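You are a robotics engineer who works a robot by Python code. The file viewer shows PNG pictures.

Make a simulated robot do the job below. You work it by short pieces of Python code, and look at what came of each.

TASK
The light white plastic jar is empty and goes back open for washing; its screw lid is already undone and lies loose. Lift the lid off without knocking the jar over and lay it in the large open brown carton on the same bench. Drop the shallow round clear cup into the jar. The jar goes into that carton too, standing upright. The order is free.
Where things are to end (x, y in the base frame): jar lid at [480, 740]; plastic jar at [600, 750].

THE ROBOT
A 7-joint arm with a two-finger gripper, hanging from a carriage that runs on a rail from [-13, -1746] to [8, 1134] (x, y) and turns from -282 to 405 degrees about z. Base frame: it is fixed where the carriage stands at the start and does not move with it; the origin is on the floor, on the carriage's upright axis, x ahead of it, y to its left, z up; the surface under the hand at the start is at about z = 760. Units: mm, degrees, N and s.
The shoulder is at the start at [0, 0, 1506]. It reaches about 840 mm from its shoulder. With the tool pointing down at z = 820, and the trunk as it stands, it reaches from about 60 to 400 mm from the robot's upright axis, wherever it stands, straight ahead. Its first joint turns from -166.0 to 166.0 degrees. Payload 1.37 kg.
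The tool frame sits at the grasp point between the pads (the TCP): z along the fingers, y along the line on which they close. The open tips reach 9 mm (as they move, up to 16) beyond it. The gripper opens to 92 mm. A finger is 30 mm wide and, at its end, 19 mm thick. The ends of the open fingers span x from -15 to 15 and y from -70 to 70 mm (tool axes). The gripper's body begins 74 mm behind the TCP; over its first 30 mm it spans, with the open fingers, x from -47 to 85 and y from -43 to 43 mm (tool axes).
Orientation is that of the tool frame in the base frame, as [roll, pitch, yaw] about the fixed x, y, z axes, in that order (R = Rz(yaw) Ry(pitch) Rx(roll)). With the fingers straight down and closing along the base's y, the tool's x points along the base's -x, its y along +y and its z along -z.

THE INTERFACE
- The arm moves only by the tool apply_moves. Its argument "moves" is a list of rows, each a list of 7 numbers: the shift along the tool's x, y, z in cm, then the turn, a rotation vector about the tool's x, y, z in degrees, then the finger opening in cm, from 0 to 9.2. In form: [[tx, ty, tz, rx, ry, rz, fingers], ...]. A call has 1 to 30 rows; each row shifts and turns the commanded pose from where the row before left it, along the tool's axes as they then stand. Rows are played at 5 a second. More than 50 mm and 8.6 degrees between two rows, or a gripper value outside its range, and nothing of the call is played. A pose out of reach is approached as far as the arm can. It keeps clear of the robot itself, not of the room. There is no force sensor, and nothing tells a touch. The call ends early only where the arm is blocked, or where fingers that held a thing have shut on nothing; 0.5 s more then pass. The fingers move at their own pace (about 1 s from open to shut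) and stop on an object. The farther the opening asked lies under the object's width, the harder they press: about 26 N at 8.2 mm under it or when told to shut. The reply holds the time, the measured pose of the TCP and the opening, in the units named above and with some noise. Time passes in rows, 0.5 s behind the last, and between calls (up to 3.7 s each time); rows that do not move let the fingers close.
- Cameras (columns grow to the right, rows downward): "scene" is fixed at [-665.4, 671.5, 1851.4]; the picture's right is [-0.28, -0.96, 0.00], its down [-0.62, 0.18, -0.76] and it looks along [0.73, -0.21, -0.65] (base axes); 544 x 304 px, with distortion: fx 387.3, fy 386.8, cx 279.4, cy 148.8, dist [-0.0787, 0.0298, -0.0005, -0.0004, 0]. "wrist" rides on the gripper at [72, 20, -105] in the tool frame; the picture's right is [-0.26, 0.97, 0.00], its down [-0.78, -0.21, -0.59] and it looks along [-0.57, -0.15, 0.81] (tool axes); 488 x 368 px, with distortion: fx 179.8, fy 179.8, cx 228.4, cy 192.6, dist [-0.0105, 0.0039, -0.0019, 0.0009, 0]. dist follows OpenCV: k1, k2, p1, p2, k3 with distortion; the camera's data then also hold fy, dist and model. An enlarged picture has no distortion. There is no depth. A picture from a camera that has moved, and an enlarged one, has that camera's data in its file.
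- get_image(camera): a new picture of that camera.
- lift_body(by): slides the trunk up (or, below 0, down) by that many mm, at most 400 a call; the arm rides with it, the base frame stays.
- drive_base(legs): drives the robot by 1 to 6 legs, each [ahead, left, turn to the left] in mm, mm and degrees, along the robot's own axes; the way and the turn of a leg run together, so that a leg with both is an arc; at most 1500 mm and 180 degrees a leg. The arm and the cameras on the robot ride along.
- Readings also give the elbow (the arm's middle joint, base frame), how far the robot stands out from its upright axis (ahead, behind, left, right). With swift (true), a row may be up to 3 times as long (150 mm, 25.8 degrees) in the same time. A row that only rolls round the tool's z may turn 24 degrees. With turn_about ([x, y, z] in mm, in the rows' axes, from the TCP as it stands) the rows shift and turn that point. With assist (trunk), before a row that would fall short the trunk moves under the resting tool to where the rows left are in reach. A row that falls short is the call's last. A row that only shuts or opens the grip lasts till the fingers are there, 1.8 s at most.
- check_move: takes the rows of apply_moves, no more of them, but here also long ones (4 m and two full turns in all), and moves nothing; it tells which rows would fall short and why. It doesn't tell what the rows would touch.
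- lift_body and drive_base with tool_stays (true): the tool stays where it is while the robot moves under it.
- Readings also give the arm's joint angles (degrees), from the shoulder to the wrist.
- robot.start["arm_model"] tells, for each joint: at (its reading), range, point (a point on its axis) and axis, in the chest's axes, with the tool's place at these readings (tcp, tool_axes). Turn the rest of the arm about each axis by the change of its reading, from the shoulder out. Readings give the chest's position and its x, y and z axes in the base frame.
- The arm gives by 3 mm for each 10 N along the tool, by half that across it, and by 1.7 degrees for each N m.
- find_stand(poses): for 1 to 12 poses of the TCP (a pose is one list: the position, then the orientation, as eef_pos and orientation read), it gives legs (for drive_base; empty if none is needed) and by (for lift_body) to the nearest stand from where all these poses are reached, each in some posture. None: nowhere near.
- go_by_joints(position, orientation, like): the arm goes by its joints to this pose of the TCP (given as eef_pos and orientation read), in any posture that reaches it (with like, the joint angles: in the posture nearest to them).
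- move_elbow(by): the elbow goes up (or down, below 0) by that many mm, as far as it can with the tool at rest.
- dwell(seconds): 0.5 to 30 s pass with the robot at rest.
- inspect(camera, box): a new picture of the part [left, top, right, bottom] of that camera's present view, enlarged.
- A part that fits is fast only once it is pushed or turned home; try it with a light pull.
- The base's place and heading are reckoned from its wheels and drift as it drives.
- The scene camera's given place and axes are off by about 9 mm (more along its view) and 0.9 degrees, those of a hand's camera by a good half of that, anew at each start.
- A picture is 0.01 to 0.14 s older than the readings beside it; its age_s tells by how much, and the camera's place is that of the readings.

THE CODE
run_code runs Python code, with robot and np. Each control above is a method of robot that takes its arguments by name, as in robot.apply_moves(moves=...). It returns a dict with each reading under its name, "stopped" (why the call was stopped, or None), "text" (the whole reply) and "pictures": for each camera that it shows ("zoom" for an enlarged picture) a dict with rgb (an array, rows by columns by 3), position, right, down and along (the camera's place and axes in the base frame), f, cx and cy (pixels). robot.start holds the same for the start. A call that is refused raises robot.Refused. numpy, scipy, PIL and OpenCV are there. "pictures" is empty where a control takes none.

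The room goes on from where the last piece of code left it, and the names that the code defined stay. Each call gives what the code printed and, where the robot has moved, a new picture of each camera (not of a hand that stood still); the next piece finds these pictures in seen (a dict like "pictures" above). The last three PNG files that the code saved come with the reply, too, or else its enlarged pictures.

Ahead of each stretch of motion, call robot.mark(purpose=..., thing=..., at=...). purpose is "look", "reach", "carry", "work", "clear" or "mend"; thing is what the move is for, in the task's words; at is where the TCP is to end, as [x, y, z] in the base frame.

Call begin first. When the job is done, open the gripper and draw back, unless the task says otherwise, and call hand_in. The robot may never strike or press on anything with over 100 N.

Request:
begin()

```text
The code runs in /workdir/runs/start0.
clock: 0.0
eef_pos: [54.2, 332.7, 1186.7]
orientation: [180.0, 0.0, -180.0]
finger_gap: 91.4
joint angles: [-91.0, -36.9, 90.6, 61.5, 0.0, -115.2, 91.0]
elbow: [-0.6, 54.6, 1321.5]
trunk travel left (down, up): [-545.0, 115.0]
robot x, y, heading: [-0.2, 1.4, 0.2]
stands out: [316.0, 94.0, 403.0, 163.0]
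chest position: [-0.7, -0.2, 1507.1]
chest axes: [[1.0, 0.0, 0.0], [0.0, 1.0, 0.0], [0.0, 0.0, 1.0]]
at 0 s; pictures: scene, wrist
```

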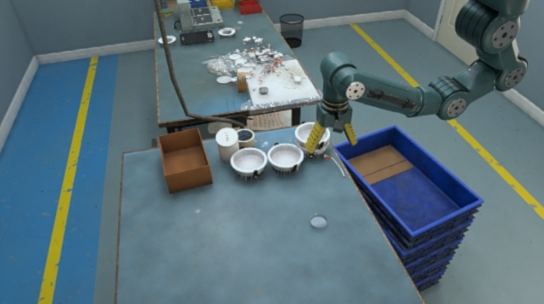

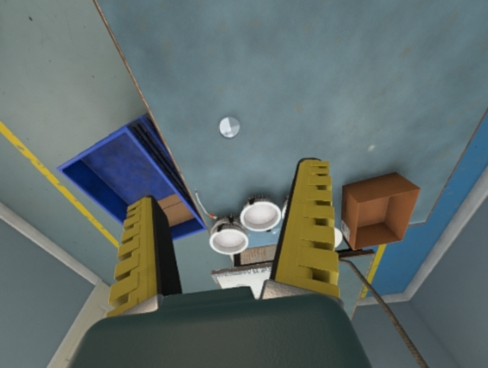

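```python
import numpy as np, cv2, json
from PIL import Image
s=robot.start
print({k:v for k,v in s.items() if k not in('pictures',)})
for k,p in s['pictures'].items():
    print(k,{a:b for a,b in p.items() if a!='rgb'})
z1=robot.inspect(camera='scene',box=[150,110,280,200])
z2=robot.inspect(camera='scene',box=[275,195,365,250])
z3=robot.inspect(camera='wrist',box=[310,160,430,260])
for z in (z1,z2,z3):
    print({a:b for a,b in z['pictures']['zoom'].items() if a!='rgb'}, z['pictures']['zoom']['rgb'].shape)
```

```text
{'stopped': None, 'text': 'clock: 0.0\neef_pos: [54.2, 332.7, 1186.7]\norientation: [180.0, 0.0, -180.0]\nfinger_gap: 91.4\njoint angles: [-91.0, -36.9, 90.6, 61.5, 0.0, -115.2, 91.0]\nelbow: [-0.6, 54.6, 1321.5]\ntrunk travel left (down, up): [-545.0, 115.0]\nrobot x, y, heading: [-0.2, 1.4, 0.2]\nstands out: [316.0, 94.0, 403.0, 163.0]\nchest position: [-0.7, -0.2, 1507.1]\nchest axes: [[1.0, 0.0, 0.0], [0.0, 1.0, 0.0], [0.0, 0.0, 1.0]]', 'clock': 0.0, 'eef_pos': [54.2, 332.7, 1186.7], 'orientation': [180.0, 0.0, -180.0], 'finger_gap': 91.4, 'joint angles': [-91.0, -36.9, 90.6, 61.5, 0.0, -115.2, 91.0], 'elbow': [-0.6, 54.6, 1321.5], 'trunk travel left (down, up)': [-545.0, 115.0], 'robot x, y, heading': [-0.2, 1.4, 0.2], 'stands out': [316.0, 94.0, 403.0, 163.0], 'chest position': [-0.7, -0.2, 1507.1], 'chest axes': [[1.0, 0.0, 0.0], [0.0, 1.0, 0.0], [0.0, 0.0, 1.0]], 'arm_model': {'at': [-91.0, -36.92, 90.57, 61.51, 0.0, -115.16, 91.0], 'range': [[-164.0, 164.0], [-66.0, 124.0], [-26.0, 95.0], [2.0, 147.0], [-164.0, 164.0], [-115.0, 115.0], [-172.0, 172.0]], 'point': [[0.0, 0.0, 98.3], [0.0, 0.0, 0.0], [1.6, -93.6, -124.6], [-0.9, 52.7, -188.8], [-2.6, 151.9, -180.9], [54.6, 332.2, -96.7], [54.6, 332.2, -166.7]], 'axis': [[0.0, 0.0, -1.0], [0.9998, 0.0174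, 0.0], [0.9998, 0.0174, 0.0], [0.9998, 0.0174, 0.0], [-0.0158, 0.905, 0.4251], [0.9998, 0.0174, 0.0], [0.0, -0.0001, -1.0]], 'slides': [False, False, False, False, False, False, False], 'tcp': [54.6, 332.2, -319.6], 'tool_axes': [[-1.0, 0.0, 0.0], [0.0, 1.0, -0.0001], [0.0, -0.0001, -1.0]]}}
scene {'position': array([-665.4,  671.5, 1851.4]), 'right': array([-0.2795, -0.9601,  0.    ]), 'down': array([-0.6227,  0.1813, -0.7612]), 'along': array([ 0.7309, -0.2128, -0.6485]), 'f': 387.3, 'cx': 279.4, 'cy': 148.8, 'fy': 386.8, 'dist': array([-0.0787,  0.0298, -0.0005, -0.0004,  0.    ]), 'model': 'radial', 'age_s': 0.049}
wrist {'position': array([ -15.6,  351.3, 1291.5]), 'right': array([2.628e-01, 9.649e-01, 6.000e-04]), 'down': array([ 0.7793, -0.2126,  0.5895]), 'along': array([ 0.5689, -0.1544, -0.8078]), 'f': 179.8, 'cx': 228.4, 'cy': 192.6, 'fy': 179.8, 'dist': array([-0.0105,  0.0039, -0.0019,  0.0009,  0.    ]), 'model': 'radial', 'age_s': 0.039}
{'position': array([-665.4,  671.5, 1851.4]), 'right': array([-0.2795, -0.9601,  0.    ]), 'down': array([-0.6227,  0.1813, -0.7612]), 'along': array([ 0.7309, -0.2128, -0.6485]), 'f': 1307.9, 'cx': 491.5, 'cy': 132.1, 'age_s': 0.049} (307, 544, 3)
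{'position': array([-665.4,  671.5, 1851.4]), 'right': array([-0.2795, -0.9601,  0.    ]), 'down': array([-0.6227,  0.1813, -0.7612]), 'along': array([ 0.7309, -0.2128, -0.6485]), 'f': 2124.3, 'cx': 46.9, 'cy': -254.0, 'age_s': 0.049} (307, 544, 3)
{'position': array([ -15.6,  351.3, 1291.5]), 'right': array([2.628e-01, 9.649e-01, 6.000e-04]), 'down': array([ 0.7793, -0.2126,  0.5895]), 'along': array([ 0.5689, -0.1544, -0.8078]), 'f': 663.3, 'cx': -280.5, 'cy': 120.1, 'age_s': 0.039} (372, 488, 3)
at 0 s; pictures: 002_zoom.png, 003_zoom.png, 004_zoom.png
```

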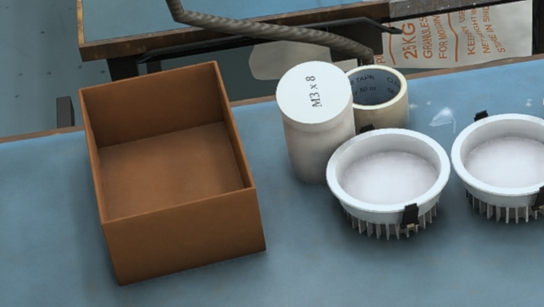

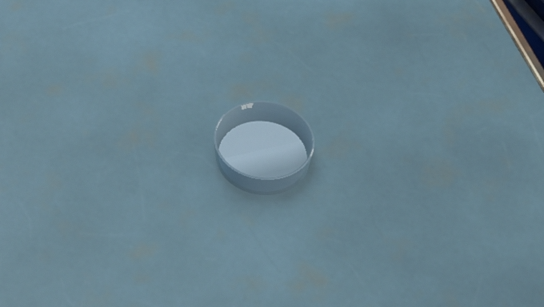

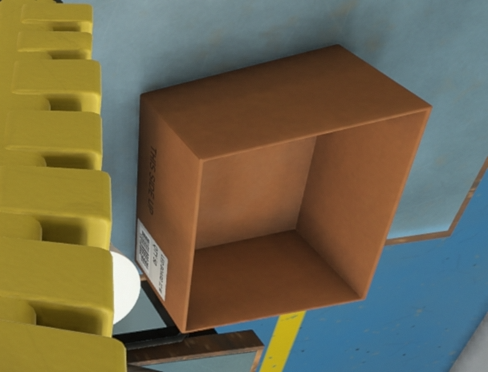

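```python
def ray(p,u,v):
    f=p['f'];fy=p.get('fy',f)
    if 'dist' in p:
        K=np.array([[f,0,p['cx']],[0,fy,p['cy']],[0,0,1.]])
        x,y=cv2.undistortPoints(np.array([[[u,v]]],float),K,np.array(p['dist'],float))[0,0]
    else:
        x=(u-p['cx'])/f;y=(v-p['cy'])/fy
    d=np.array(p['along'])+x*np.array(p['right'])+y*np.array(p['down'])
    return np.array(p['position'],float),d/np.linalg.norm(d)
def onz(p,u,v,z):
    o,d=ray(p,u,v); return o+d*(z-o[2])/d[2]
def proj(p,P):
    P=np.atleast_2d(np.array(P,float))-np.array(p['position'])
    c=np.stack([P@np.array(p['right']),P@np.array(p['down']),P@np.array(p['along'])],1)
    K=np.array([[p['f'],0,p['cx']],[0,p.get('fy',p['f']),p['cy']],[0,0,1.]])
    return cv2.projectPoints(c,np.zeros(3),np.zeros(3),K,np.array(p.get('dist',np.zeros(5)),float))[0][:,0]
def tri(*obs):
    A=np.zeros((3,3));b=np.zeros(3);R=[]
    for p,u,v in obs:
        o,d=ray(p,u,v);M=np.eye(3)-np.outer(d,d);A+=M;b+=M@o;R.append((o,M))
    X=np.linalg.solve(A,b)
    return X.round(1),[round(float(np.linalg.norm(M@(X-o))),1) for o,M in R]
def zoom(cam,box):
    return robot.inspect(camera=cam,box=box)['pictures']['zoom']
def save(p,name,k=2):
    im=p['rgb'] if isinstance(p,dict) else p
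    Image.fromarray(cv2.resize(im,None,fx=k,fy=k,interpolation=cv2.INTER_CUBIC)).save(name)
np.set_printoptions(suppress=True,precision=2)
Z1,Z2,Z3=[z['pictures']['zoom'] for z in (z1,z2,z3)]
S0=s['pictures']['scene'];W0=s['pictures']['wrist']
print('carton top corners')
print(tri((Z1,101,223),(Z3,432,106)))
print(tri((Z1,255,187),(Z3,201,159)))
print(tri((Z1,217,61),(Z3,185,332)))
print(tri((Z1,80,89),(Z3,364,299)))
print('bottom',tri((Z1,120,286),(Z3,337,43)),tri((Z1,266,249),(Z3,141,94)))
Z4=zoom('scene',[200,120,290,171])
Z5=zoom('wrist',[190,98,271,159])
Z6=zoom('wrist',[290,200,371,261])
save(Z4,'a.png');save(Z5,'b.png');save(Z6,'c.png')
```

```text
carton top corners
(array([397.8, 790.7, 884.9]), [0.5, 0.5])
(array([400.3, 627. , 891.9]), [0.4, 0.4])
(array([620. , 638.8, 901.2]), [2.0, 2.0])
(array([624.6, 799.8, 891.8]), [1.2, 1.2])
bottom (array([394.8, 788.5, 791.9]), [1.6, 1.6]) (array([398.7, 626.3, 800.4]), [2.1, 2.1])
at 0 s; pictures: a.png, b.png, c.png
```

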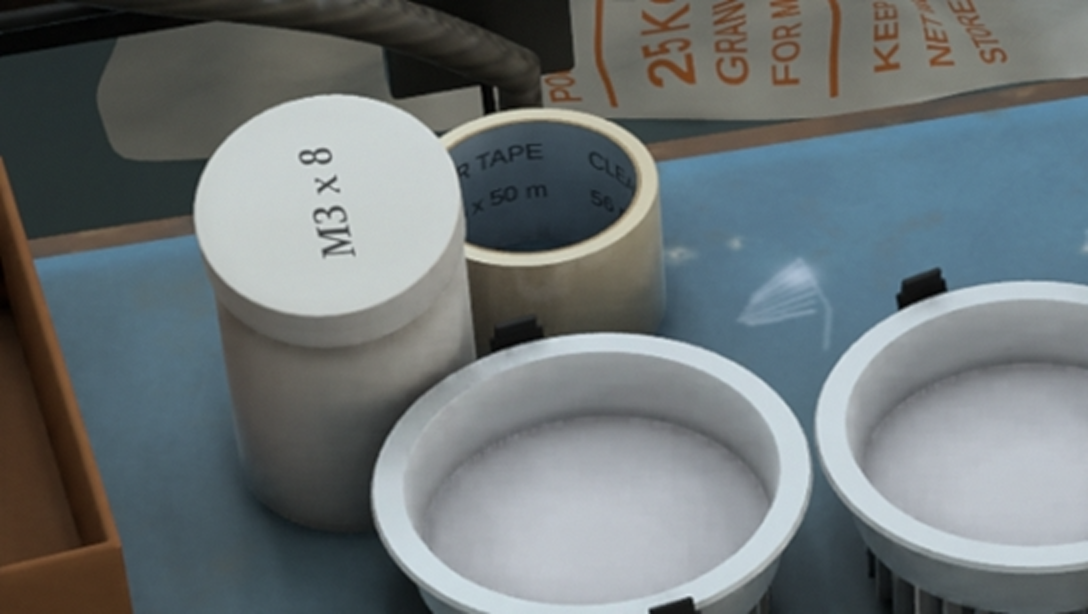

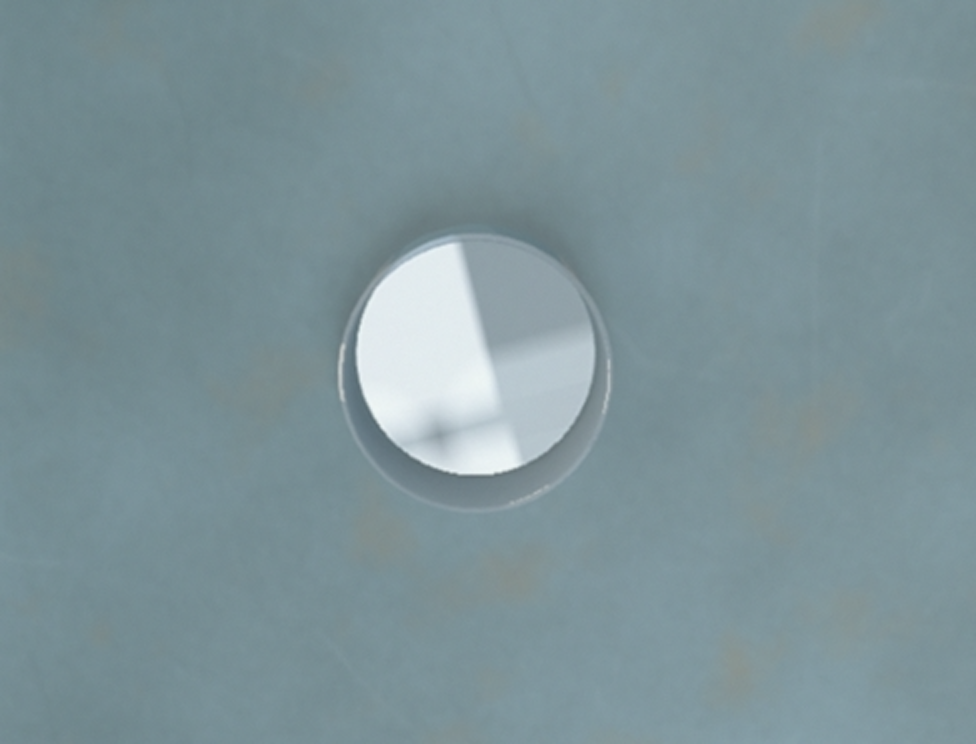

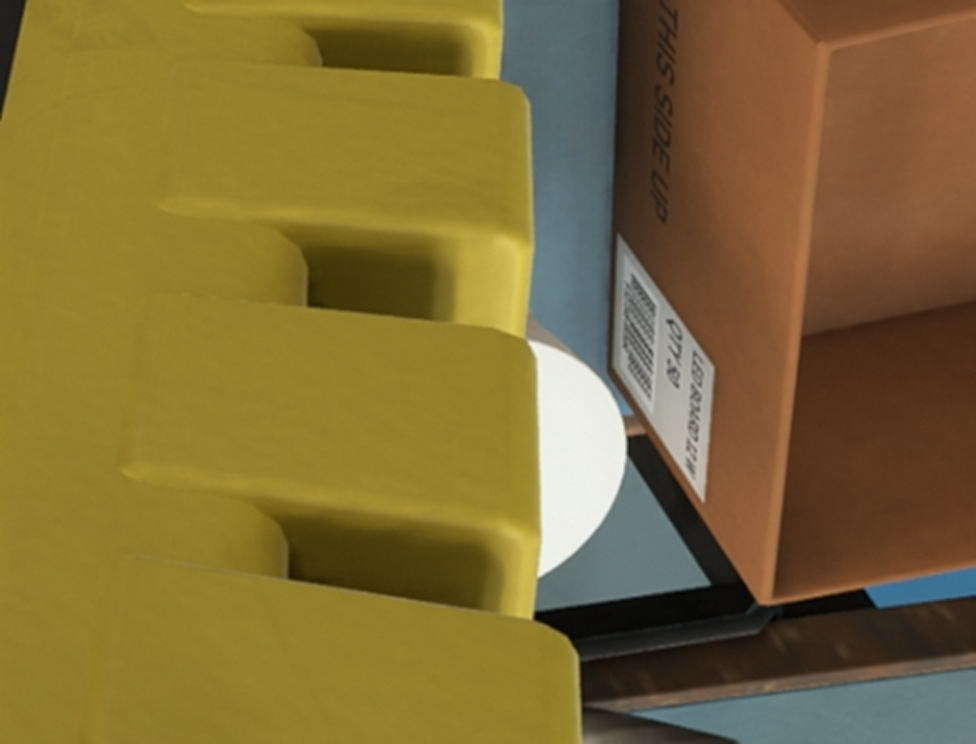

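```python
print('cup rim',tri((Z2,264,140.5),(Z5,237.5,186.5)))
for z in (760,780):
    print(z,'cup',onz(Z2,264,140.5,z),onz(Z5,237.5,186.5,z), np.linalg.norm(onz(Z2,214,140.5,z)-onz(Z2,314,140.5,z)),np.linalg.norm(onz(Z5,169,186.5,z)-onz(Z5,306,186.5,z)))
for z in (760,):
    print('carton bottom',onz(Z1,120,286,z),onz(Z3,337,43,z),onz(Z1,266,249,z),onz(Z3,141,94,z))
for z in (860,870):
    print('top',z)
    for a,b in [((101,223),(432,106)),((255,187),(201,159)),((217,61),(185,332)),((80,89),(364,299))]:
        print(onz(Z1,*a,z),onz(Z3,*b,z))
for z in (860,880,900,920):
    print('lid',z,onz(Z4,165,103,z),np.linalg.norm(onz(Z4,97,103,z)-onz(Z4,233,103,z)),onz(Z6,314,225,z))
print('jar base front',onz(Z4,175,266,760))
print(robot.find_stand(poses=[[530,540,900,180,0,180],[480,740,790,180,0,180],[600,750,880,180,0,180]]))
```

```text
cup rim (array([121.7, 308.7, 798.3]), [8.3, 8.3])
760 cup [145.27 288.4  760.  ] [137.28 312.91 760.  ] 65.04266350198313 66.15675908065079
780 cup [130.42 295.42 780.  ] [131.53 314.36 780.  ] 63.850751031725004 63.667323179215195
carton bottom [424.44 791.64 760.  ] [423.17 817.75 760.  ] [436.5  624.19 760.  ] [435.67 650.2  760.  ]
top 860
[424.47 793.7  860.  ] [423.77 818.02 860.  ]
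[435.05 625.49 860.  ] [434.09 649.23 860.  ]
[679.2  636.96 860.  ] [683.03 668.34 860.  ]
[669.41 803.97 860.  ] [672.99 834.45 860.  ]
top 870
[413.48 792.47 870.  ] [413.58 807.2  870.  ]
[423.95 625.95 870.  ] [423.67 642.32 870.  ]
[665.63 637.31 870.  ] [666.83 660.99 870.  ]
[655.94 802.63 870.  ] [657.03 823.25 870.  ]
lid 860 [583.05 531.45 860.  ] 92.91367990898969 [591.68 616.34 860.  ]
lid 880 [557.86 534.27 880.  ] 91.03928652773111 [563.53 604.05 880.  ]
lid 900 [532.67 537.1  900.  ] 89.16489314647245 [535.38 591.77 900.  ]
lid 920 [507.49 539.92 920.  ] 87.29049976521391 [507.23 579.48 920.  ]
jar base front [528.45 543.29 760.  ]
{'stopped': None, 'text': 'legs: None\nby: None', 'legs': None, 'by': None, 'pictures': {}}
at 0 s; pictures: scene, wrist
```

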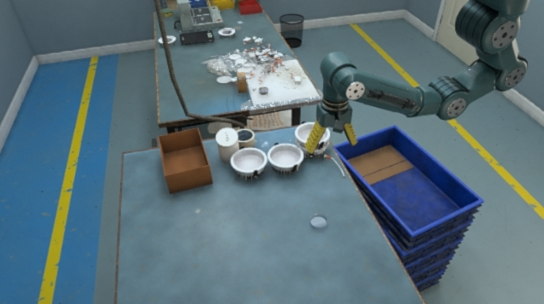

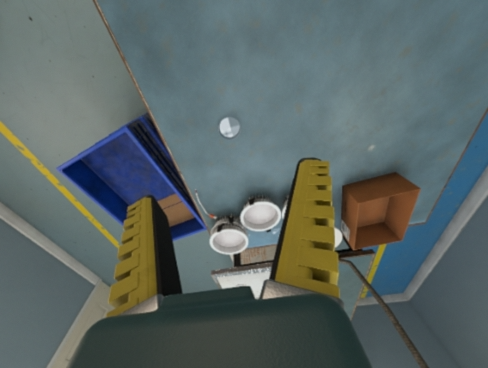

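```python
save(S0,'a.png',3);save(W0,'b.png',3)
Z7=zoom('scene',[290,0,544,170]);save(Z7,'c.png',2)
```

```text
at 0 s; pictures: a.png, b.png, c.png
```

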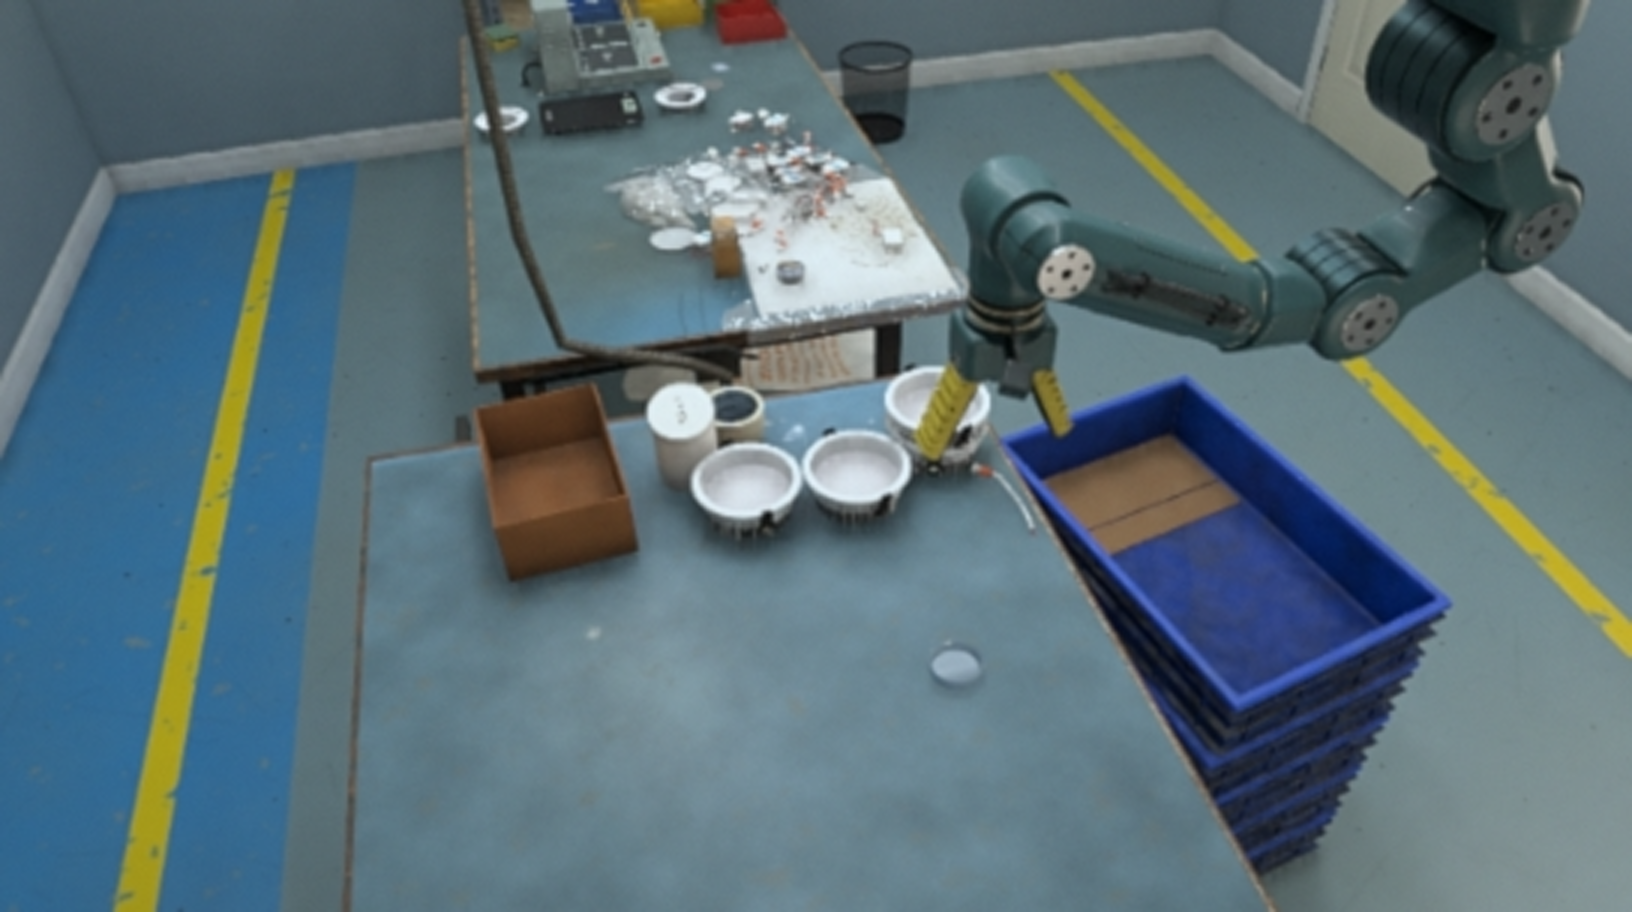

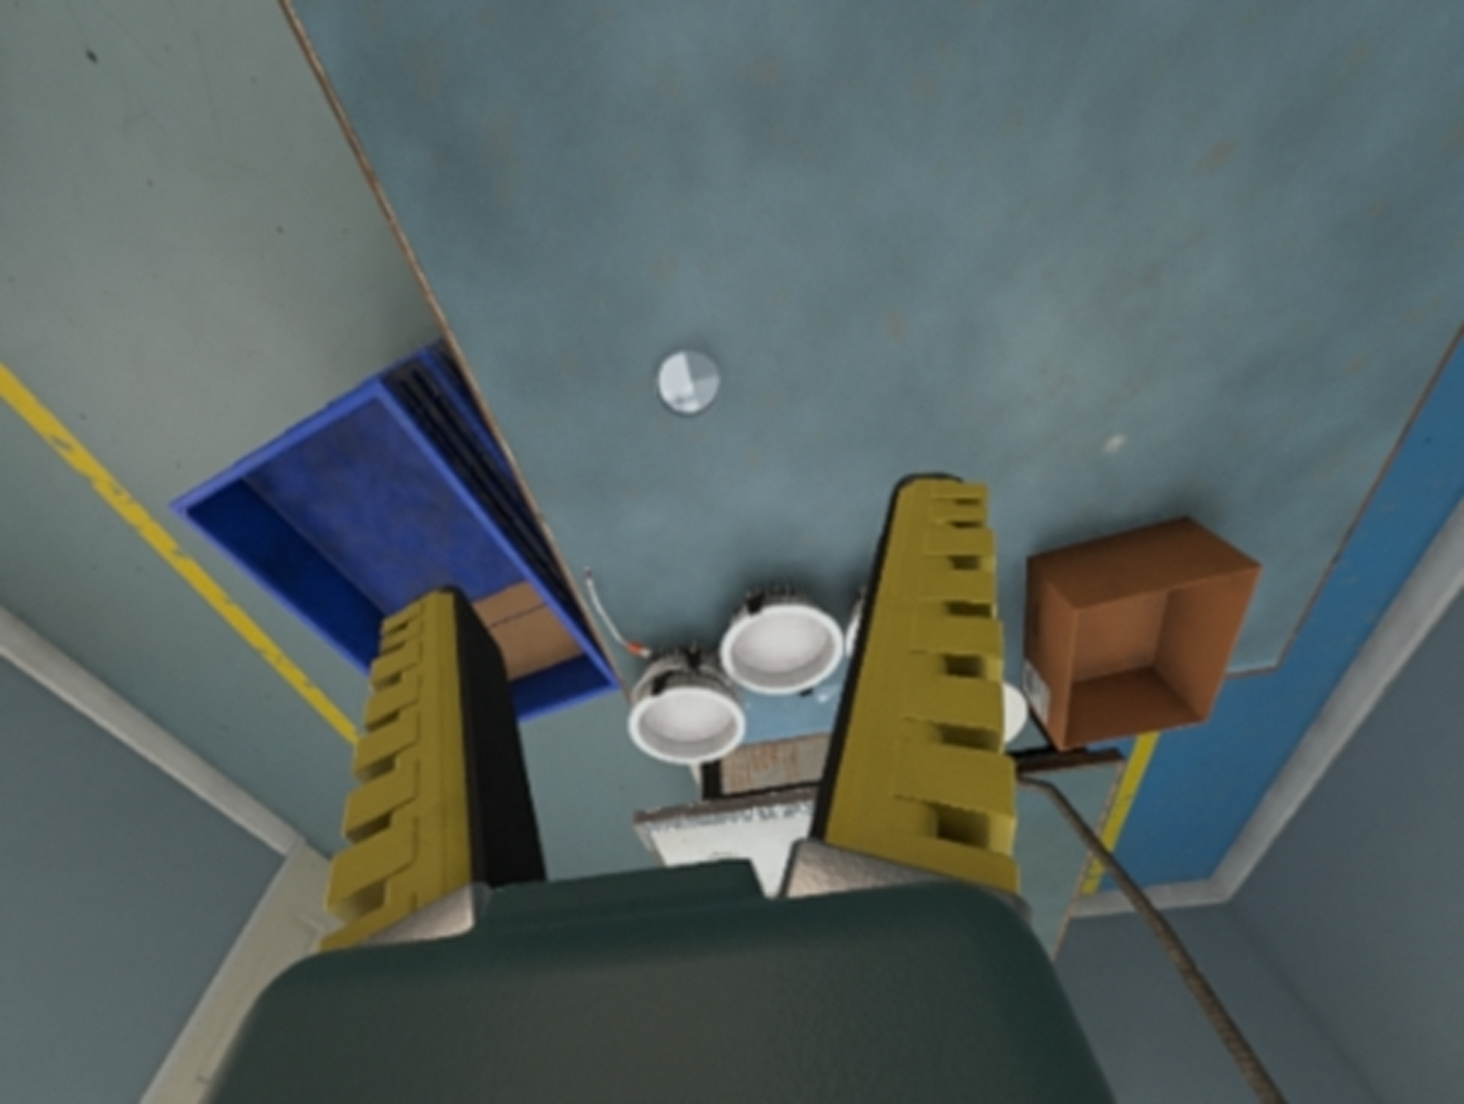

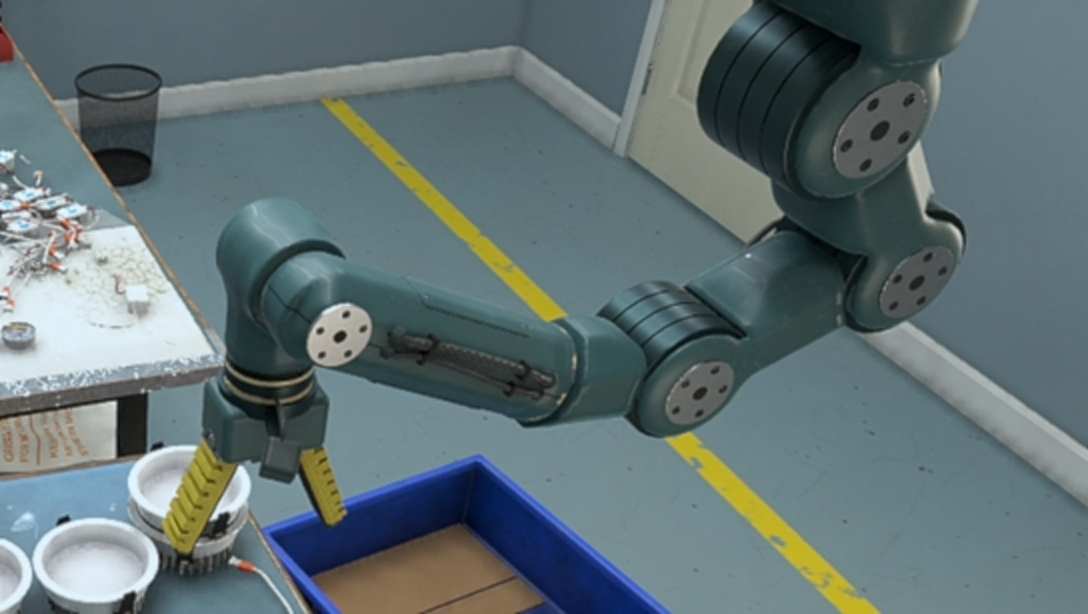

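```python
from scipy.spatial.transform import Rotation as Ro
from scipy.optimize import least_squares
def Rm(o): return Ro.from_euler('xyz',o,degrees=True).as_matrix()
R0=Rm(s['orientation']);P0=np.array(s['eef_pos'])
def tool_on_x(p,u,v,x,P=P0,R=R0):
    o,d=ray(p,u,v);o=R.T@(o-P);d=R.T@d
    return o+d*(x-o[0])/d[0]
for n,(u,v),x in [('R pad tip',(893,490),15),('R pad base',(812,838),15),('R outer tip',(987,486),15),('R outer base',(1018,870),15),('L pad tip near',(458,592),15),('L pad base near',(476,885),15),('L pad tip far',(503,655),-15),('L pad base far',(546,878),-15),('L outer tip',(384,618),15)]:
    print(n,tool_on_x(W0,u/3,v/3,x))
Za=zoom('wrist',[250,145,370,300]);Zb=zoom('wrist',[90,180,210,320]);Zc=zoom('scene',[290,95,380,160])
save(Za,'a.png');save(Zb,'b.png');save(Zc,'c.png')
AM=s['arm_model']
def fk(q,allp=False):
    T=np.eye(4);pts=[]
    for i in range(7):
        a=np.array(AM['axis'][i]);a=a/np.linalg.norm(a);p=np.array(AM['point'][i])
        pts.append(T[:3,:3]@p+T[:3,3])
        Ri=Ro.from_rotvec(a*np.radians(q[i]-AM['at'][i])).as_matrix()
        Ti=np.eye(4);Ti[:3,:3]=Ri;Ti[:3,3]=p-Ri@p;T=T@Ti
    P=T[:3,:3]@np.array(AM['tcp'])+T[:3,3];R=T[:3,:3]@np.array(AM['tool_axes']).T
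    return (P,R,np.array(pts)) if allp else (P,R)
lo,hi=np.array(AM['range']).T
def ik(P,R,chest,q0=None,head=0):
    Rh=Rm([0,0,head]);Pc=Rh.T@(np.array(P)-chest);Rc=Rh.T@R
    q0=np.clip(np.array(q0 if q0 is not None else [0,30,40,40,0,-100,0],float),lo+.01,hi-.01)
    def f(q):
        p,r=fk(q);return np.r_[p-Pc,300*Ro.from_matrix(r.T@Rc).as_rotvec(),0.002*(q-q0)]
    r=least_squares(f,q0,bounds=(lo,hi));return r.x,np.linalg.norm(r.fun[:6])
for dz in (-150,-200,-250,-300,-350,-400,-450,-500):
    ok=[x for x in range(200,640,10) if ik([x,0,dz],R0,np.zeros(3))[1]<0.5]
    print(dz,ok[:1],ok[-1:])
for p in ([560,560,875,180,0,180],[480,740,778,180,0,180],[600,750,865,180,0,180],[135,313,772,180,0,180]):
    print(p,robot.find_stand(poses=[p])['text'])
```

```text
R pad tip [ 15.    44.   -13.72]
R pad base [ 15.    16.97 -76.46]
R outer tip [ 15.    58.22 -19.6 ]
R outer base [ 15.    34.12 -81.83]
L pad tip near [ 15.   -46.39 -14.1 ]
L pad base near [ 15.   -20.61 -76.65]
L pad tip far [-15.   -54.73  -1.18]
L pad base far [-15.   -28.84 -61.61]
L outer tip [ 15.   -62.62 -17.66]
-150 [520] [600]
-200 [460] [610]
-250 [430] [610]
-300 [370] [600]
-350 [200] [590]
-400 [200] [580]
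-450 [200] [560]
-500 [200] [540]
[560, 560, 875, 180, 0, 180] legs: [[3.9, 517.7, 0.0]]
by: -400.0
[480, 740, 778, 180, 0, 180] legs: [[4.4, 592.7, 0.0]]
by: -500.0
[600, 750, 865, 180, 0, 180] legs: None
by: None
[135, 313, 772, 180, 0, 180] legs: []
by: -200.0
at 0 s; pictures: scene, wrist, a.png, b.png, c.png
```

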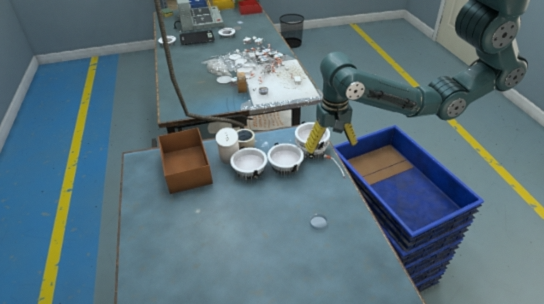

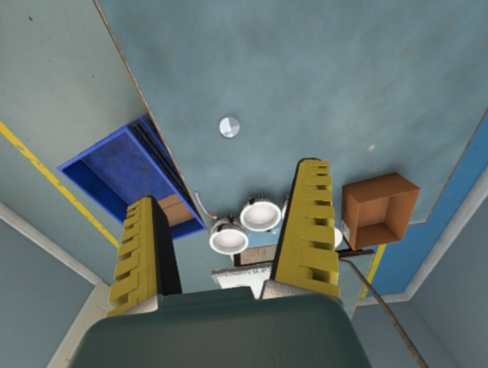

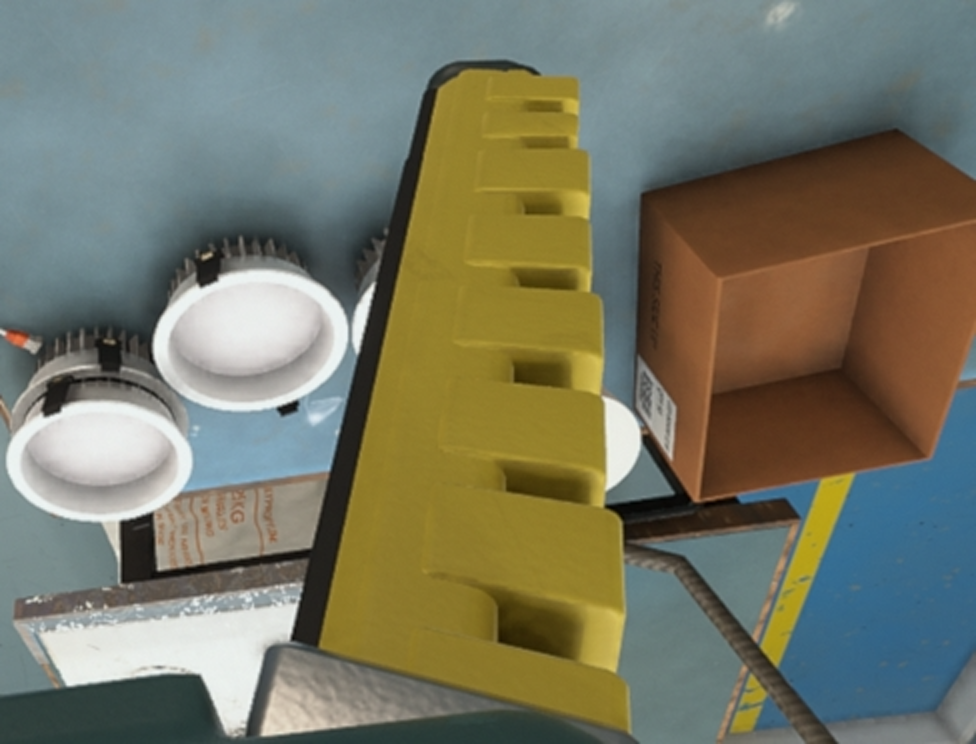

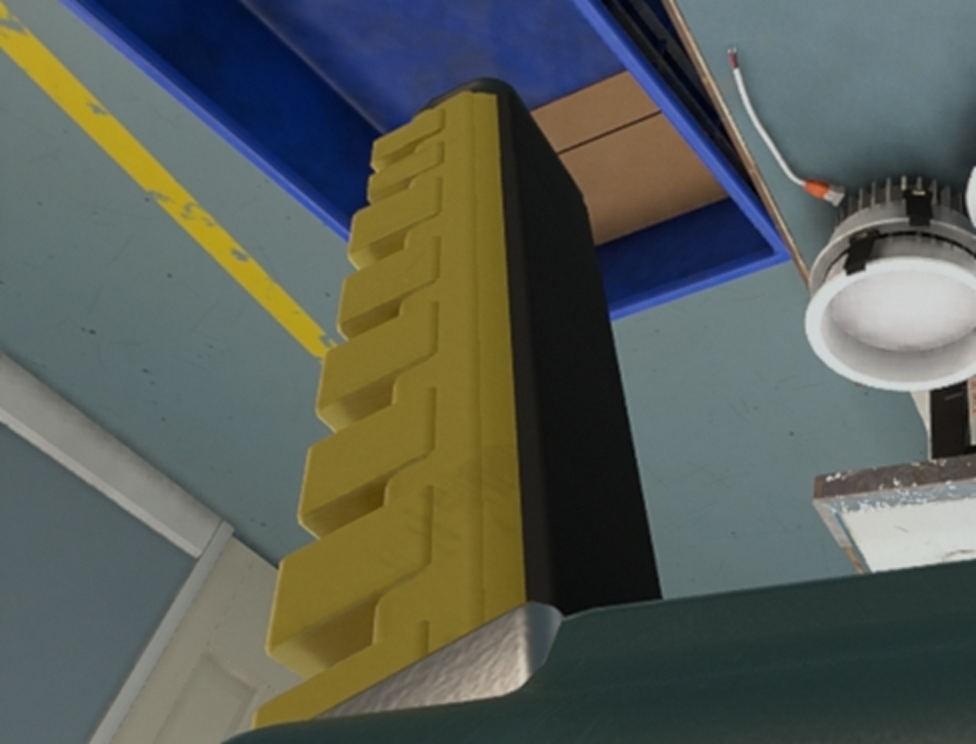

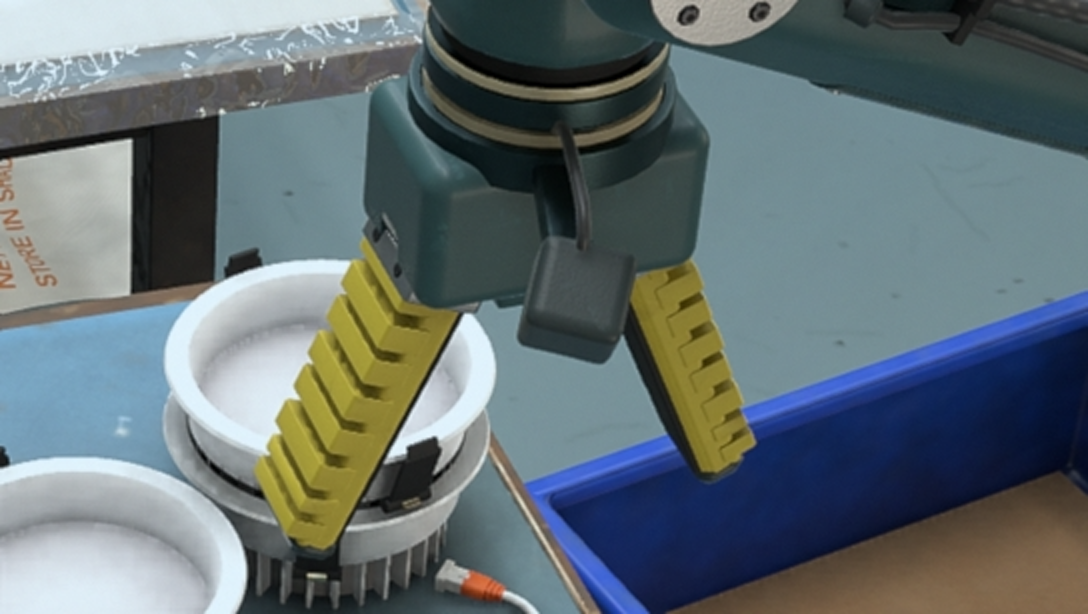

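```python
cur=dict(s)
def pose(): return np.array(cur['eef_pos'],float),Rm(cur['orientation'])
def Rt(yaw=0,tilt=0):
    # yaw: turn about base z from the start attitude; tilt>0: fingers point outward (wrist toward the robot)
    return Rm([0,0,yaw])@Ro.from_euler('y',-tilt,degrees=True).as_matrix()@R0
def path_rows(way,R1=None,g0=9.2,g1=None,step=40,rad=30,ease=True,start=None,rspan=(0,1),gspan=(0,1),nmin=1):
    P,R=start or pose()
    if R1 is None:R1=R
    if g1 is None:g1=g0
    W=[P]+[np.array(w,float) for w in way]
    pts=[W[0]]
    for i in range(1,len(W)-1):
        a,b,c=W[i-1],W[i],W[i+1];la,lc=np.linalg.norm(a-b),np.linalg.norm(c-b)
        r=rad[i-1] if hasattr(rad,'__len__') else rad
        p=b+(a-b)/la*min(r,la/2);q=b+(c-b)/lc*min(r,lc/2)
        pts+=[(1-t)**2*p+2*t*(1-t)*b+t*t*q for t in np.linspace(0,1,12)]
    pts.append(W[-1]);pts=np.array(pts)
    L=np.r_[0,np.cumsum(np.linalg.norm(np.diff(pts,axis=0),axis=1)+1e-9)]
    rv=Ro.from_matrix(R.T@R1).as_rotvec()
    n=max(nmin,1)
    while True:
        w=np.ones(n)
        if ease and n>=3:
            w=np.minimum(1,np.minimum((np.arange(n)+1)/2.6,(n-np.arange(n))/2.6))
        u=np.cumsum(w)/w.sum()
        ur=np.clip((u-rspan[0])/(rspan[1]-rspan[0]),0,1)
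        if w.max()/w.sum()*L[-1]<=step and np.diff(np.r_[0,ur]).max()*np.degrees(np.linalg.norm(rv))<=7.5:break
        n+=1
    rows=[];Pp,Rp=P,R
    for t,tr in zip(u,ur):
        Pn=np.array([np.interp(t*L[-1],L,pts[:,k]) for k in range(3)]);Rn=R@Ro.from_rotvec(rv*tr).as_matrix()
        tg=np.clip((t-gspan[0])/(gspan[1]-gspan[0]),0,1)
        rows.append([*(Rp.T@(Pn-Pp)/10),*Ro.from_matrix(Rp.T@Rn).as_rotvec(degrees=True),min(9.2,g0+(g1-g0)*tg)]);Pp,Rp=Pn,Rn
    return [[round(float(v),4) for v in r] for r in rows]
views=[dict(P=P0,R=R0,pic=W0)]
def upd(r):
    global cur
    cur=r;print(r['text']);return r
def play(rows,**k): return upd(robot.apply_moves(moves=rows,**k))
chest=np.array([4,660,1507-275.])
for n,P,R in [('lid',[560,560,875],Rt()),('lid up',[560,560,920],Rt()),('over',[480,740,915],Rt()),('down',[480,740,775],Rt()),('mid',[300,530,870],Rt()),('cup',[135,313,775],Rt()),('jar',[560,560,870],Rt(0,10)),('jar up',[560,560,995],Rt(0,10)),('jar over',[600,750,995],Rt(0,10)),('jar down',[600,750,872],Rt(0,10))]:
    q,e=ik(P,R,chest);print(n,q.round(0),round(e,1))
def tool_on_z(p,u,v,z,P=P0,R=R0):
    o,d=ray(p,u,v);o=R.T@(o-P);d=R.T@d
    return o+d*(z-o[2])/d[2]
for uv in [(330,953),(600,918),(930,882),(500,884),(750,860)]:print(tool_on_z(W0,uv[0]/3,uv[1]/3,-74),tool_on_z(W0,uv[0]/3,uv[1]/3,-78))
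print('cable',tri((S0,562/3,343/3),(W0,1042/3,786/3)))
print('lamps',tri((S0,857/3,468/3),(W0,783/3,647/3)),tri((S0,938/3,400/3),(W0,687/3,722/3)))
rows=path_rows([[410,360,1187]],Rt(),step=48)
print(robot.check_move(moves=rows)['text'])
```

```text
lid [  4.  45.  25.  27.  -0. -96.  -4.] 0.0
lid up [   4.   45.   29.   28.   -0. -103.   -4.] 0.0
over [ -17.   16.   49.   49.   -0. -115.   17.] 0.0
down [-17.  16.  36.  42.  -0. -94.  17.] 0.0
mid [  13.  -33.   72.   77.   -0. -115.  -13.] 0.0
cup [  60.  -14.   46.   71.   -0. -103.  -60.] 0.0
jar [  4.  29.  35.  38.   1. -93.  -4.] 0.0
jar up [   4.   35.   44.   39.    1. -108.   -4.] 0.0
jar over [ -15.   49.   32.   30.   -3. -101.   15.] 0.0
jar down [-15.  45.  23.  28.  -3. -86.  15.] 0.0
[ -4.13 -55.66 -74.  ] [  5.47 -46.01 -78.  ]
[ -2.89 -12.92 -74.  ] [  6.55  -8.83 -78.  ]
[ -3.96  29.34 -74.  ] [  5.62  27.95 -78.  ]
[  9.33 -21.32 -74.  ] [ 17.18 -16.14 -78.  ]
[  7.25   9.31 -74.  ] [ 15.37  10.52 -78.  ]
cable (array([824.3, 673.2, 832.8]), [4.7, 4.7])
lamps (array([368.2, 347.2, 896.3]), [2.3, 2.3]) (array([ 330.5,  259.1, 1006.4]), [2.9, 2.9])
every row is in reach
at 0 s; pictures: scene, wrist
```

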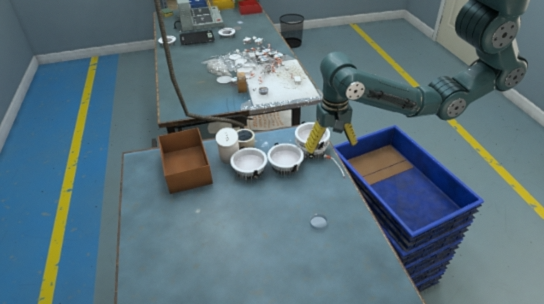

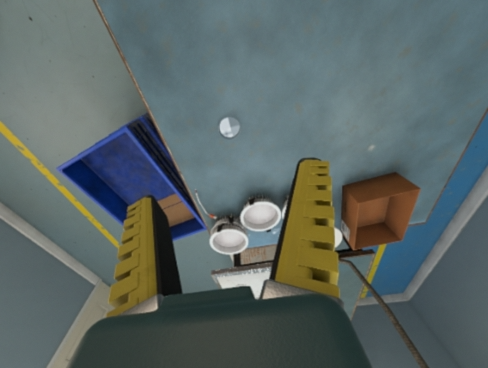

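```python
robot.mark(purpose='reach',thing='jar lid',at=[555,560,875])
rows=path_rows([[395,420,1187]],Rt(),step=48)
c=robot.check_move(moves=rows)['text'];print(c)
if 'every row' in c: r=play(rows)
```

```text
every row is in reach
clock: 2.5
eef_pos: [396.8, 420.5, 1186.3]
orientation: [-179.9, -0.1, -180.0]
finger_gap: 91.4
joint angles: [-52.7, 52.1, 30.5, 11.0, 0.0, -93.6, 52.7]
elbow: [168.3, 223.8, 1426.1]
joints allow a turn about the tool's z of: [120.0, -220.0]
trunk travel left (down, up): [-545.0, 115.0]
robot x, y, heading: [-0.2, 1.4, 0.2]
stands out: [443.0, 94.0, 500.0, 94.0]
chest position: [-0.2, -0.5, 1508.8]
chest axes: [[1.0, 0.0, 0.0], [0.0, 1.0, 0.0], [0.0, 0.0, 1.0]]
at 3 s; pictures: scene, wrist
```

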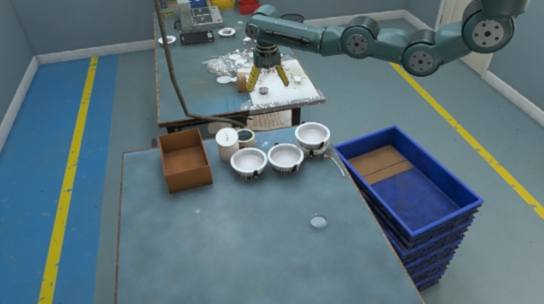

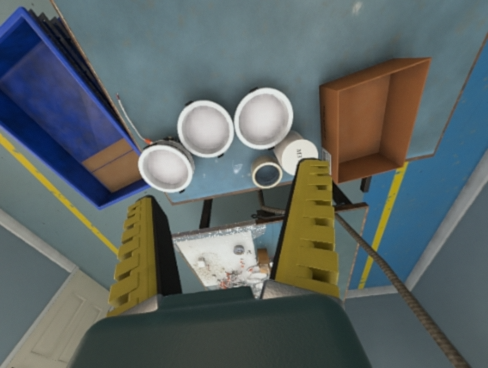

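```python
W1=seen['wrist'];P1,R1=pose()
A1=zoom('wrist',[305,45,445,195]);A2=zoom('wrist',[245,120,335,195]);A3=zoom('scene',[225,45,315,100])
save(A1,'a.png');save(A2,'b.png');save(A3,'c.png')
A4=zoom('wrist',[110,70,300,205]);A5=zoom('wrist',[320,0,400,60])
```

```text
at 3 s; pictures: a.png, b.png, c.png
```

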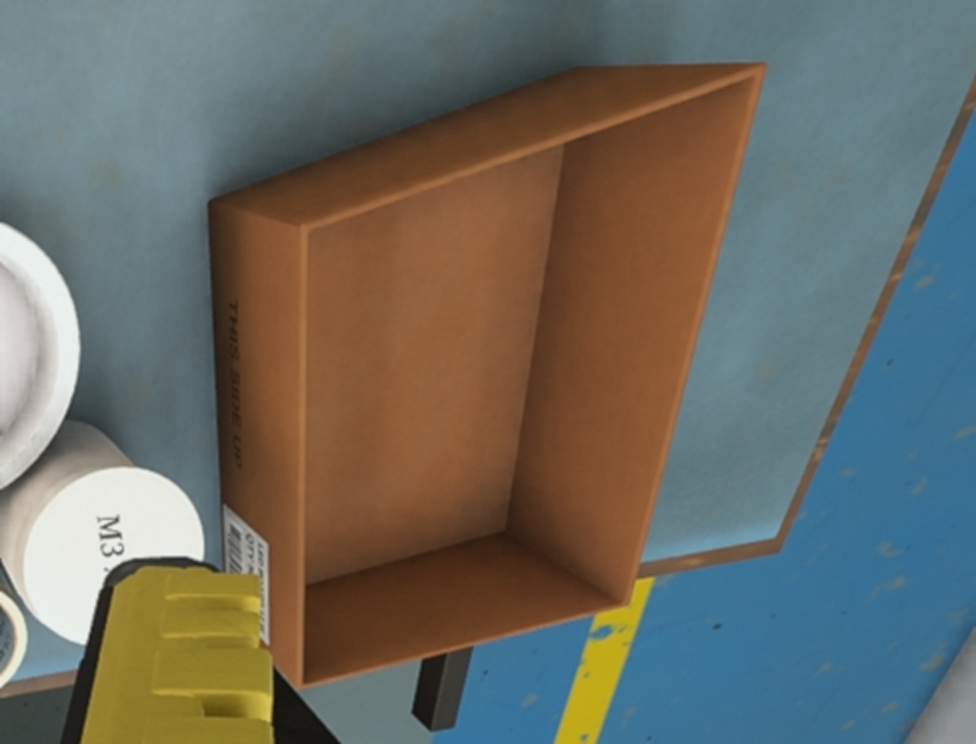

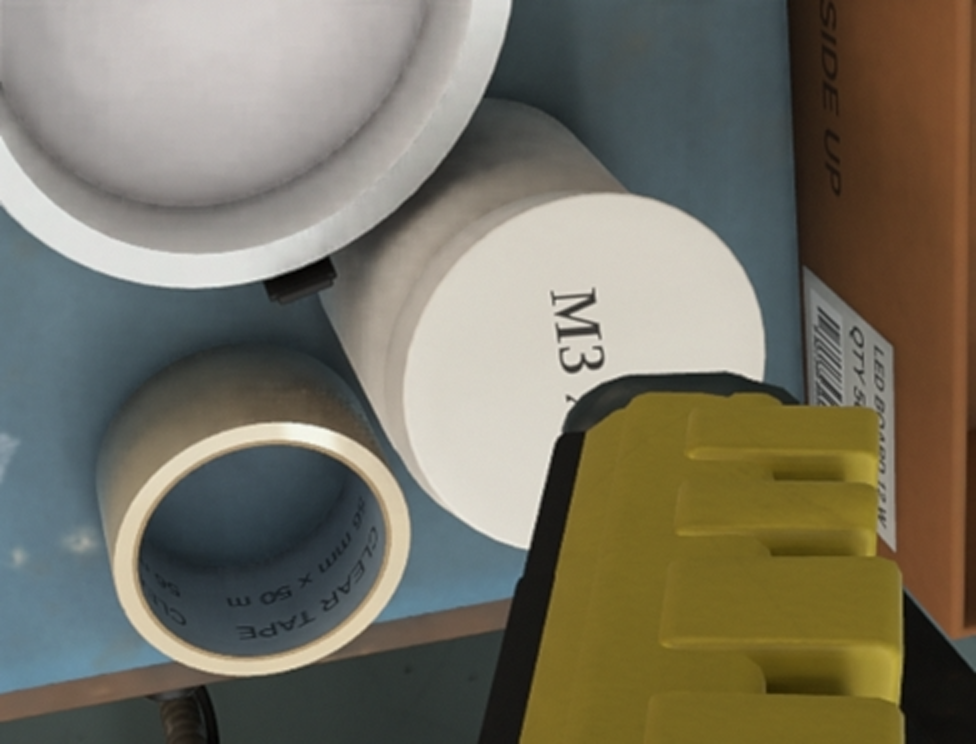

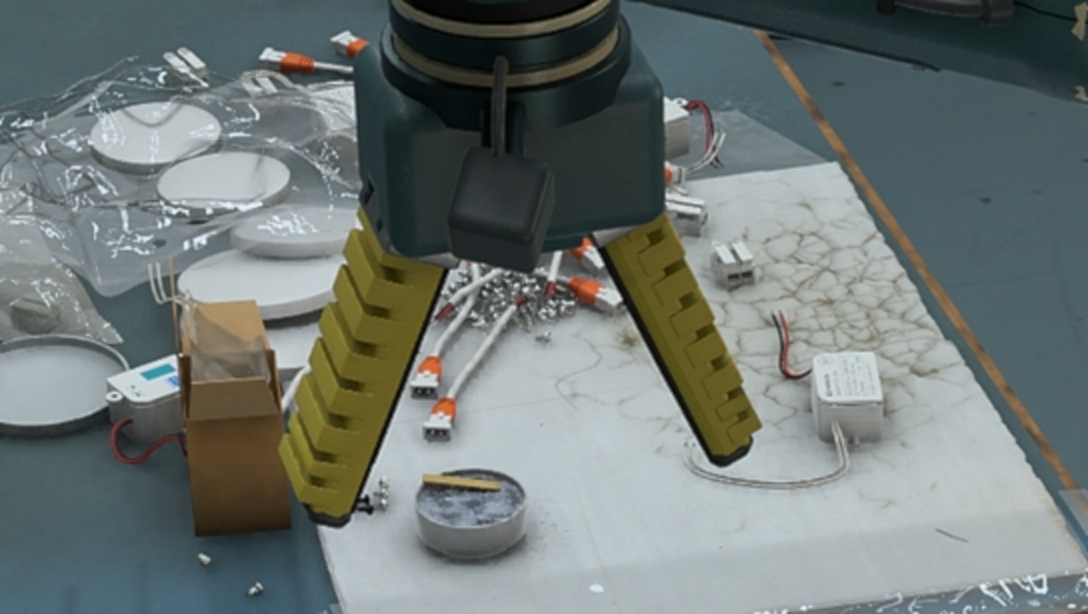

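```python
h=lambda p,u,v:(p,u/2-.25,v/2-.25)
OBS={
'cNL':[(Z1,101,223),(Z3,432,106),h(A1,766,63)],
'cNR':[(Z1,255,187),(Z3,201,159),h(A1,302,225)],
'cFR':[(Z1,217,61),(Z3,185,332),h(A1,299,688)],
'cFL':[(Z1,80,89),(Z3,364,299),h(A1,630,605)],
'bNL':[(Z1,120,286),(Z3,337,43),h(A1,579,67)],
'bNR':[(Z1,266,249),(Z3,141,94),h(A1,209,201)],
'iFL':[None,(Z3,296,229),h(A1,505,531)],
'tab':[None,(Z3,451,236),h(A1,780,552)],
}
for k,o in OBS.items(): print(k,tri(*o[1:]))
def circ(pts):
    pts=np.array(pts)[:,:2];A=np.c_[2*pts,np.ones(len(pts))];x=np.linalg.lstsq(A,(pts**2).sum(1),rcond=None)[0]
    r=np.sqrt(x[2]+x[:2]@x[:2]);return x[:2].round(1),round(2*r,1),round(np.std(np.linalg.norm(pts-x[:2],axis=1)),2)
lp=[(600,193),(700,221),(752,285),(765,345),(500,222),(430,300),(403,400),(420,480),(470,531),(520,548)]
l0=[(545,342),(590,364),(618,405),(627,450),(615,500),(585,543),(545,574)]
for z in (870,880,890,900):
    c=circ([onz(*h(A2,*p),z) for p in lp]);print(z,c,[round(np.linalg.norm(onz(*h(Z6,*p),z)[:2]-c[0])-c[1]/2,1) for p in l0])
print('spot',tri((W0,1114/3-.33,442/3-.33),(W1,356.5,8)))
```

```text
cNL (array([418.6, 812.7, 865.1]), [0.2, 0.2])
cNR (array([429.8, 646.5, 864.2]), [0.1, 0.1])
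cFR (array([673.8, 663.8, 865.7]), [0.3, 0.3])
cFL (array([663. , 828.2, 866.7]), [0.8, 0.8])
bNL (array([419.5, 814.8, 764.8]), [0.9, 0.9])
bNR (array([430.3, 647. , 766.3]), [0.4, 0.4])
iFL (array([661.4, 826.5, 771.7]), [0.1, 0.1])
tab (array([ 725.7, 1001.5,  766.9]), [0.1, 0.1])
870 (array([562.1, 561.2]), np.float64(94.3), np.float64(2.0)) [np.float64(-1.4), np.float64(-3.0), np.float64(-2.6), np.float64(3.7), np.float64(13.9), np.float64(23.4), np.float64(29.6)]
880 (array([556.5, 558.3]), np.float64(92.1), np.float64(1.95)) [np.float64(5.1), np.float64(1.0), np.float64(-2.6), np.float64(-0.3), np.float64(7.0), np.float64(15.1), np.float64(20.6)]
890 (array([550.8, 555.4]), np.float64(89.8), np.float64(1.9)) [np.float64(12.1), np.float64(6.2), np.float64(-0.9), np.float64(-2.8), np.float64(0.9), np.float64(7.0), np.float64(11.8)]
900 (array([545.2, 552.6]), np.float64(87.6), np.float64(1.86)) [np.float64(19.4), np.float64(12.1), np.float64(2.2), np.float64(-3.7), np.float64(-4.5), np.float64(-0.9), np.float64(2.8)]
spot (array([306.8, 721.6, 760.4]), [0.3, 0.3])
at 3 s; pictures: none, as the robot has not moved
```

```python
def blob_edge(p,seed,thr,k=4):
    g=cv2.resize(p['rgb'].min(2).astype(np.float32),None,fx=k,fy=k,interpolation=cv2.INTER_CUBIC)
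    g=cv2.GaussianBlur(g,(0,0),k*.5)
    m=(g>thr).astype(np.uint8);n,l=cv2.connectedComponents(m)
    mm=(l==l[int(seed[1]*k),int(seed[0]*k)]).astype(np.uint8)
    c=max(cv2.findContours(mm,cv2.RETR_EXTERNAL,cv2.CHAIN_APPROX_NONE)[0],key=len)[:,0]
    return (c[::8]+.5)/k-.5
print(A2['rgb'][140,340],A2['rgb'][130,222],Z4['rgb'][100,120],Z4['rgb'][165,160],Z6['rgb'][225,290])
def draw(p,pts,name,k=2,curves=()):
    im=cv2.resize(p['rgb'],None,fx=k,fy=k,interpolation=cv2.INTER_CUBIC).copy()
    for u,v in pts: cv2.circle(im,(int((u+.5)*k),int((v+.5)*k)),1,(255,0,0),-1)
    for cu in curves:
        for u,v in cu: cv2.circle(im,(int((u+.5)*k),int((v+.5)*k)),1,(0,255,0),-1)
    Image.fromarray(im).save(name)
def ring(c,r,n=90):
    t=np.linspace(0,2*np.pi,n,endpoint=False);return np.array(c)+r*np.c_[np.cos(t),np.sin(t),0*t]
eA=blob_edge(A2,(340,140),195);eS=blob_edge(Z4,(120,100),175);e0=blob_edge(Z6,(290,225),190)
draw(A2,eA,'a.png',curves=[proj(A2,ring([545,552.6,900],44))]);draw(Z4,eS,'b.png',curves=[proj(Z4,ring([532.7,537.1,900],44))]);draw(Z6,e0,'c.png',curves=[proj(Z6,ring([545,552.6,900],44))])
```

```text
[214 208 196] [177 167 154] [198 206 205] [104 103  98] [237 239 232]
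at 3 s; pictures: a.png, b.png, c.png
```

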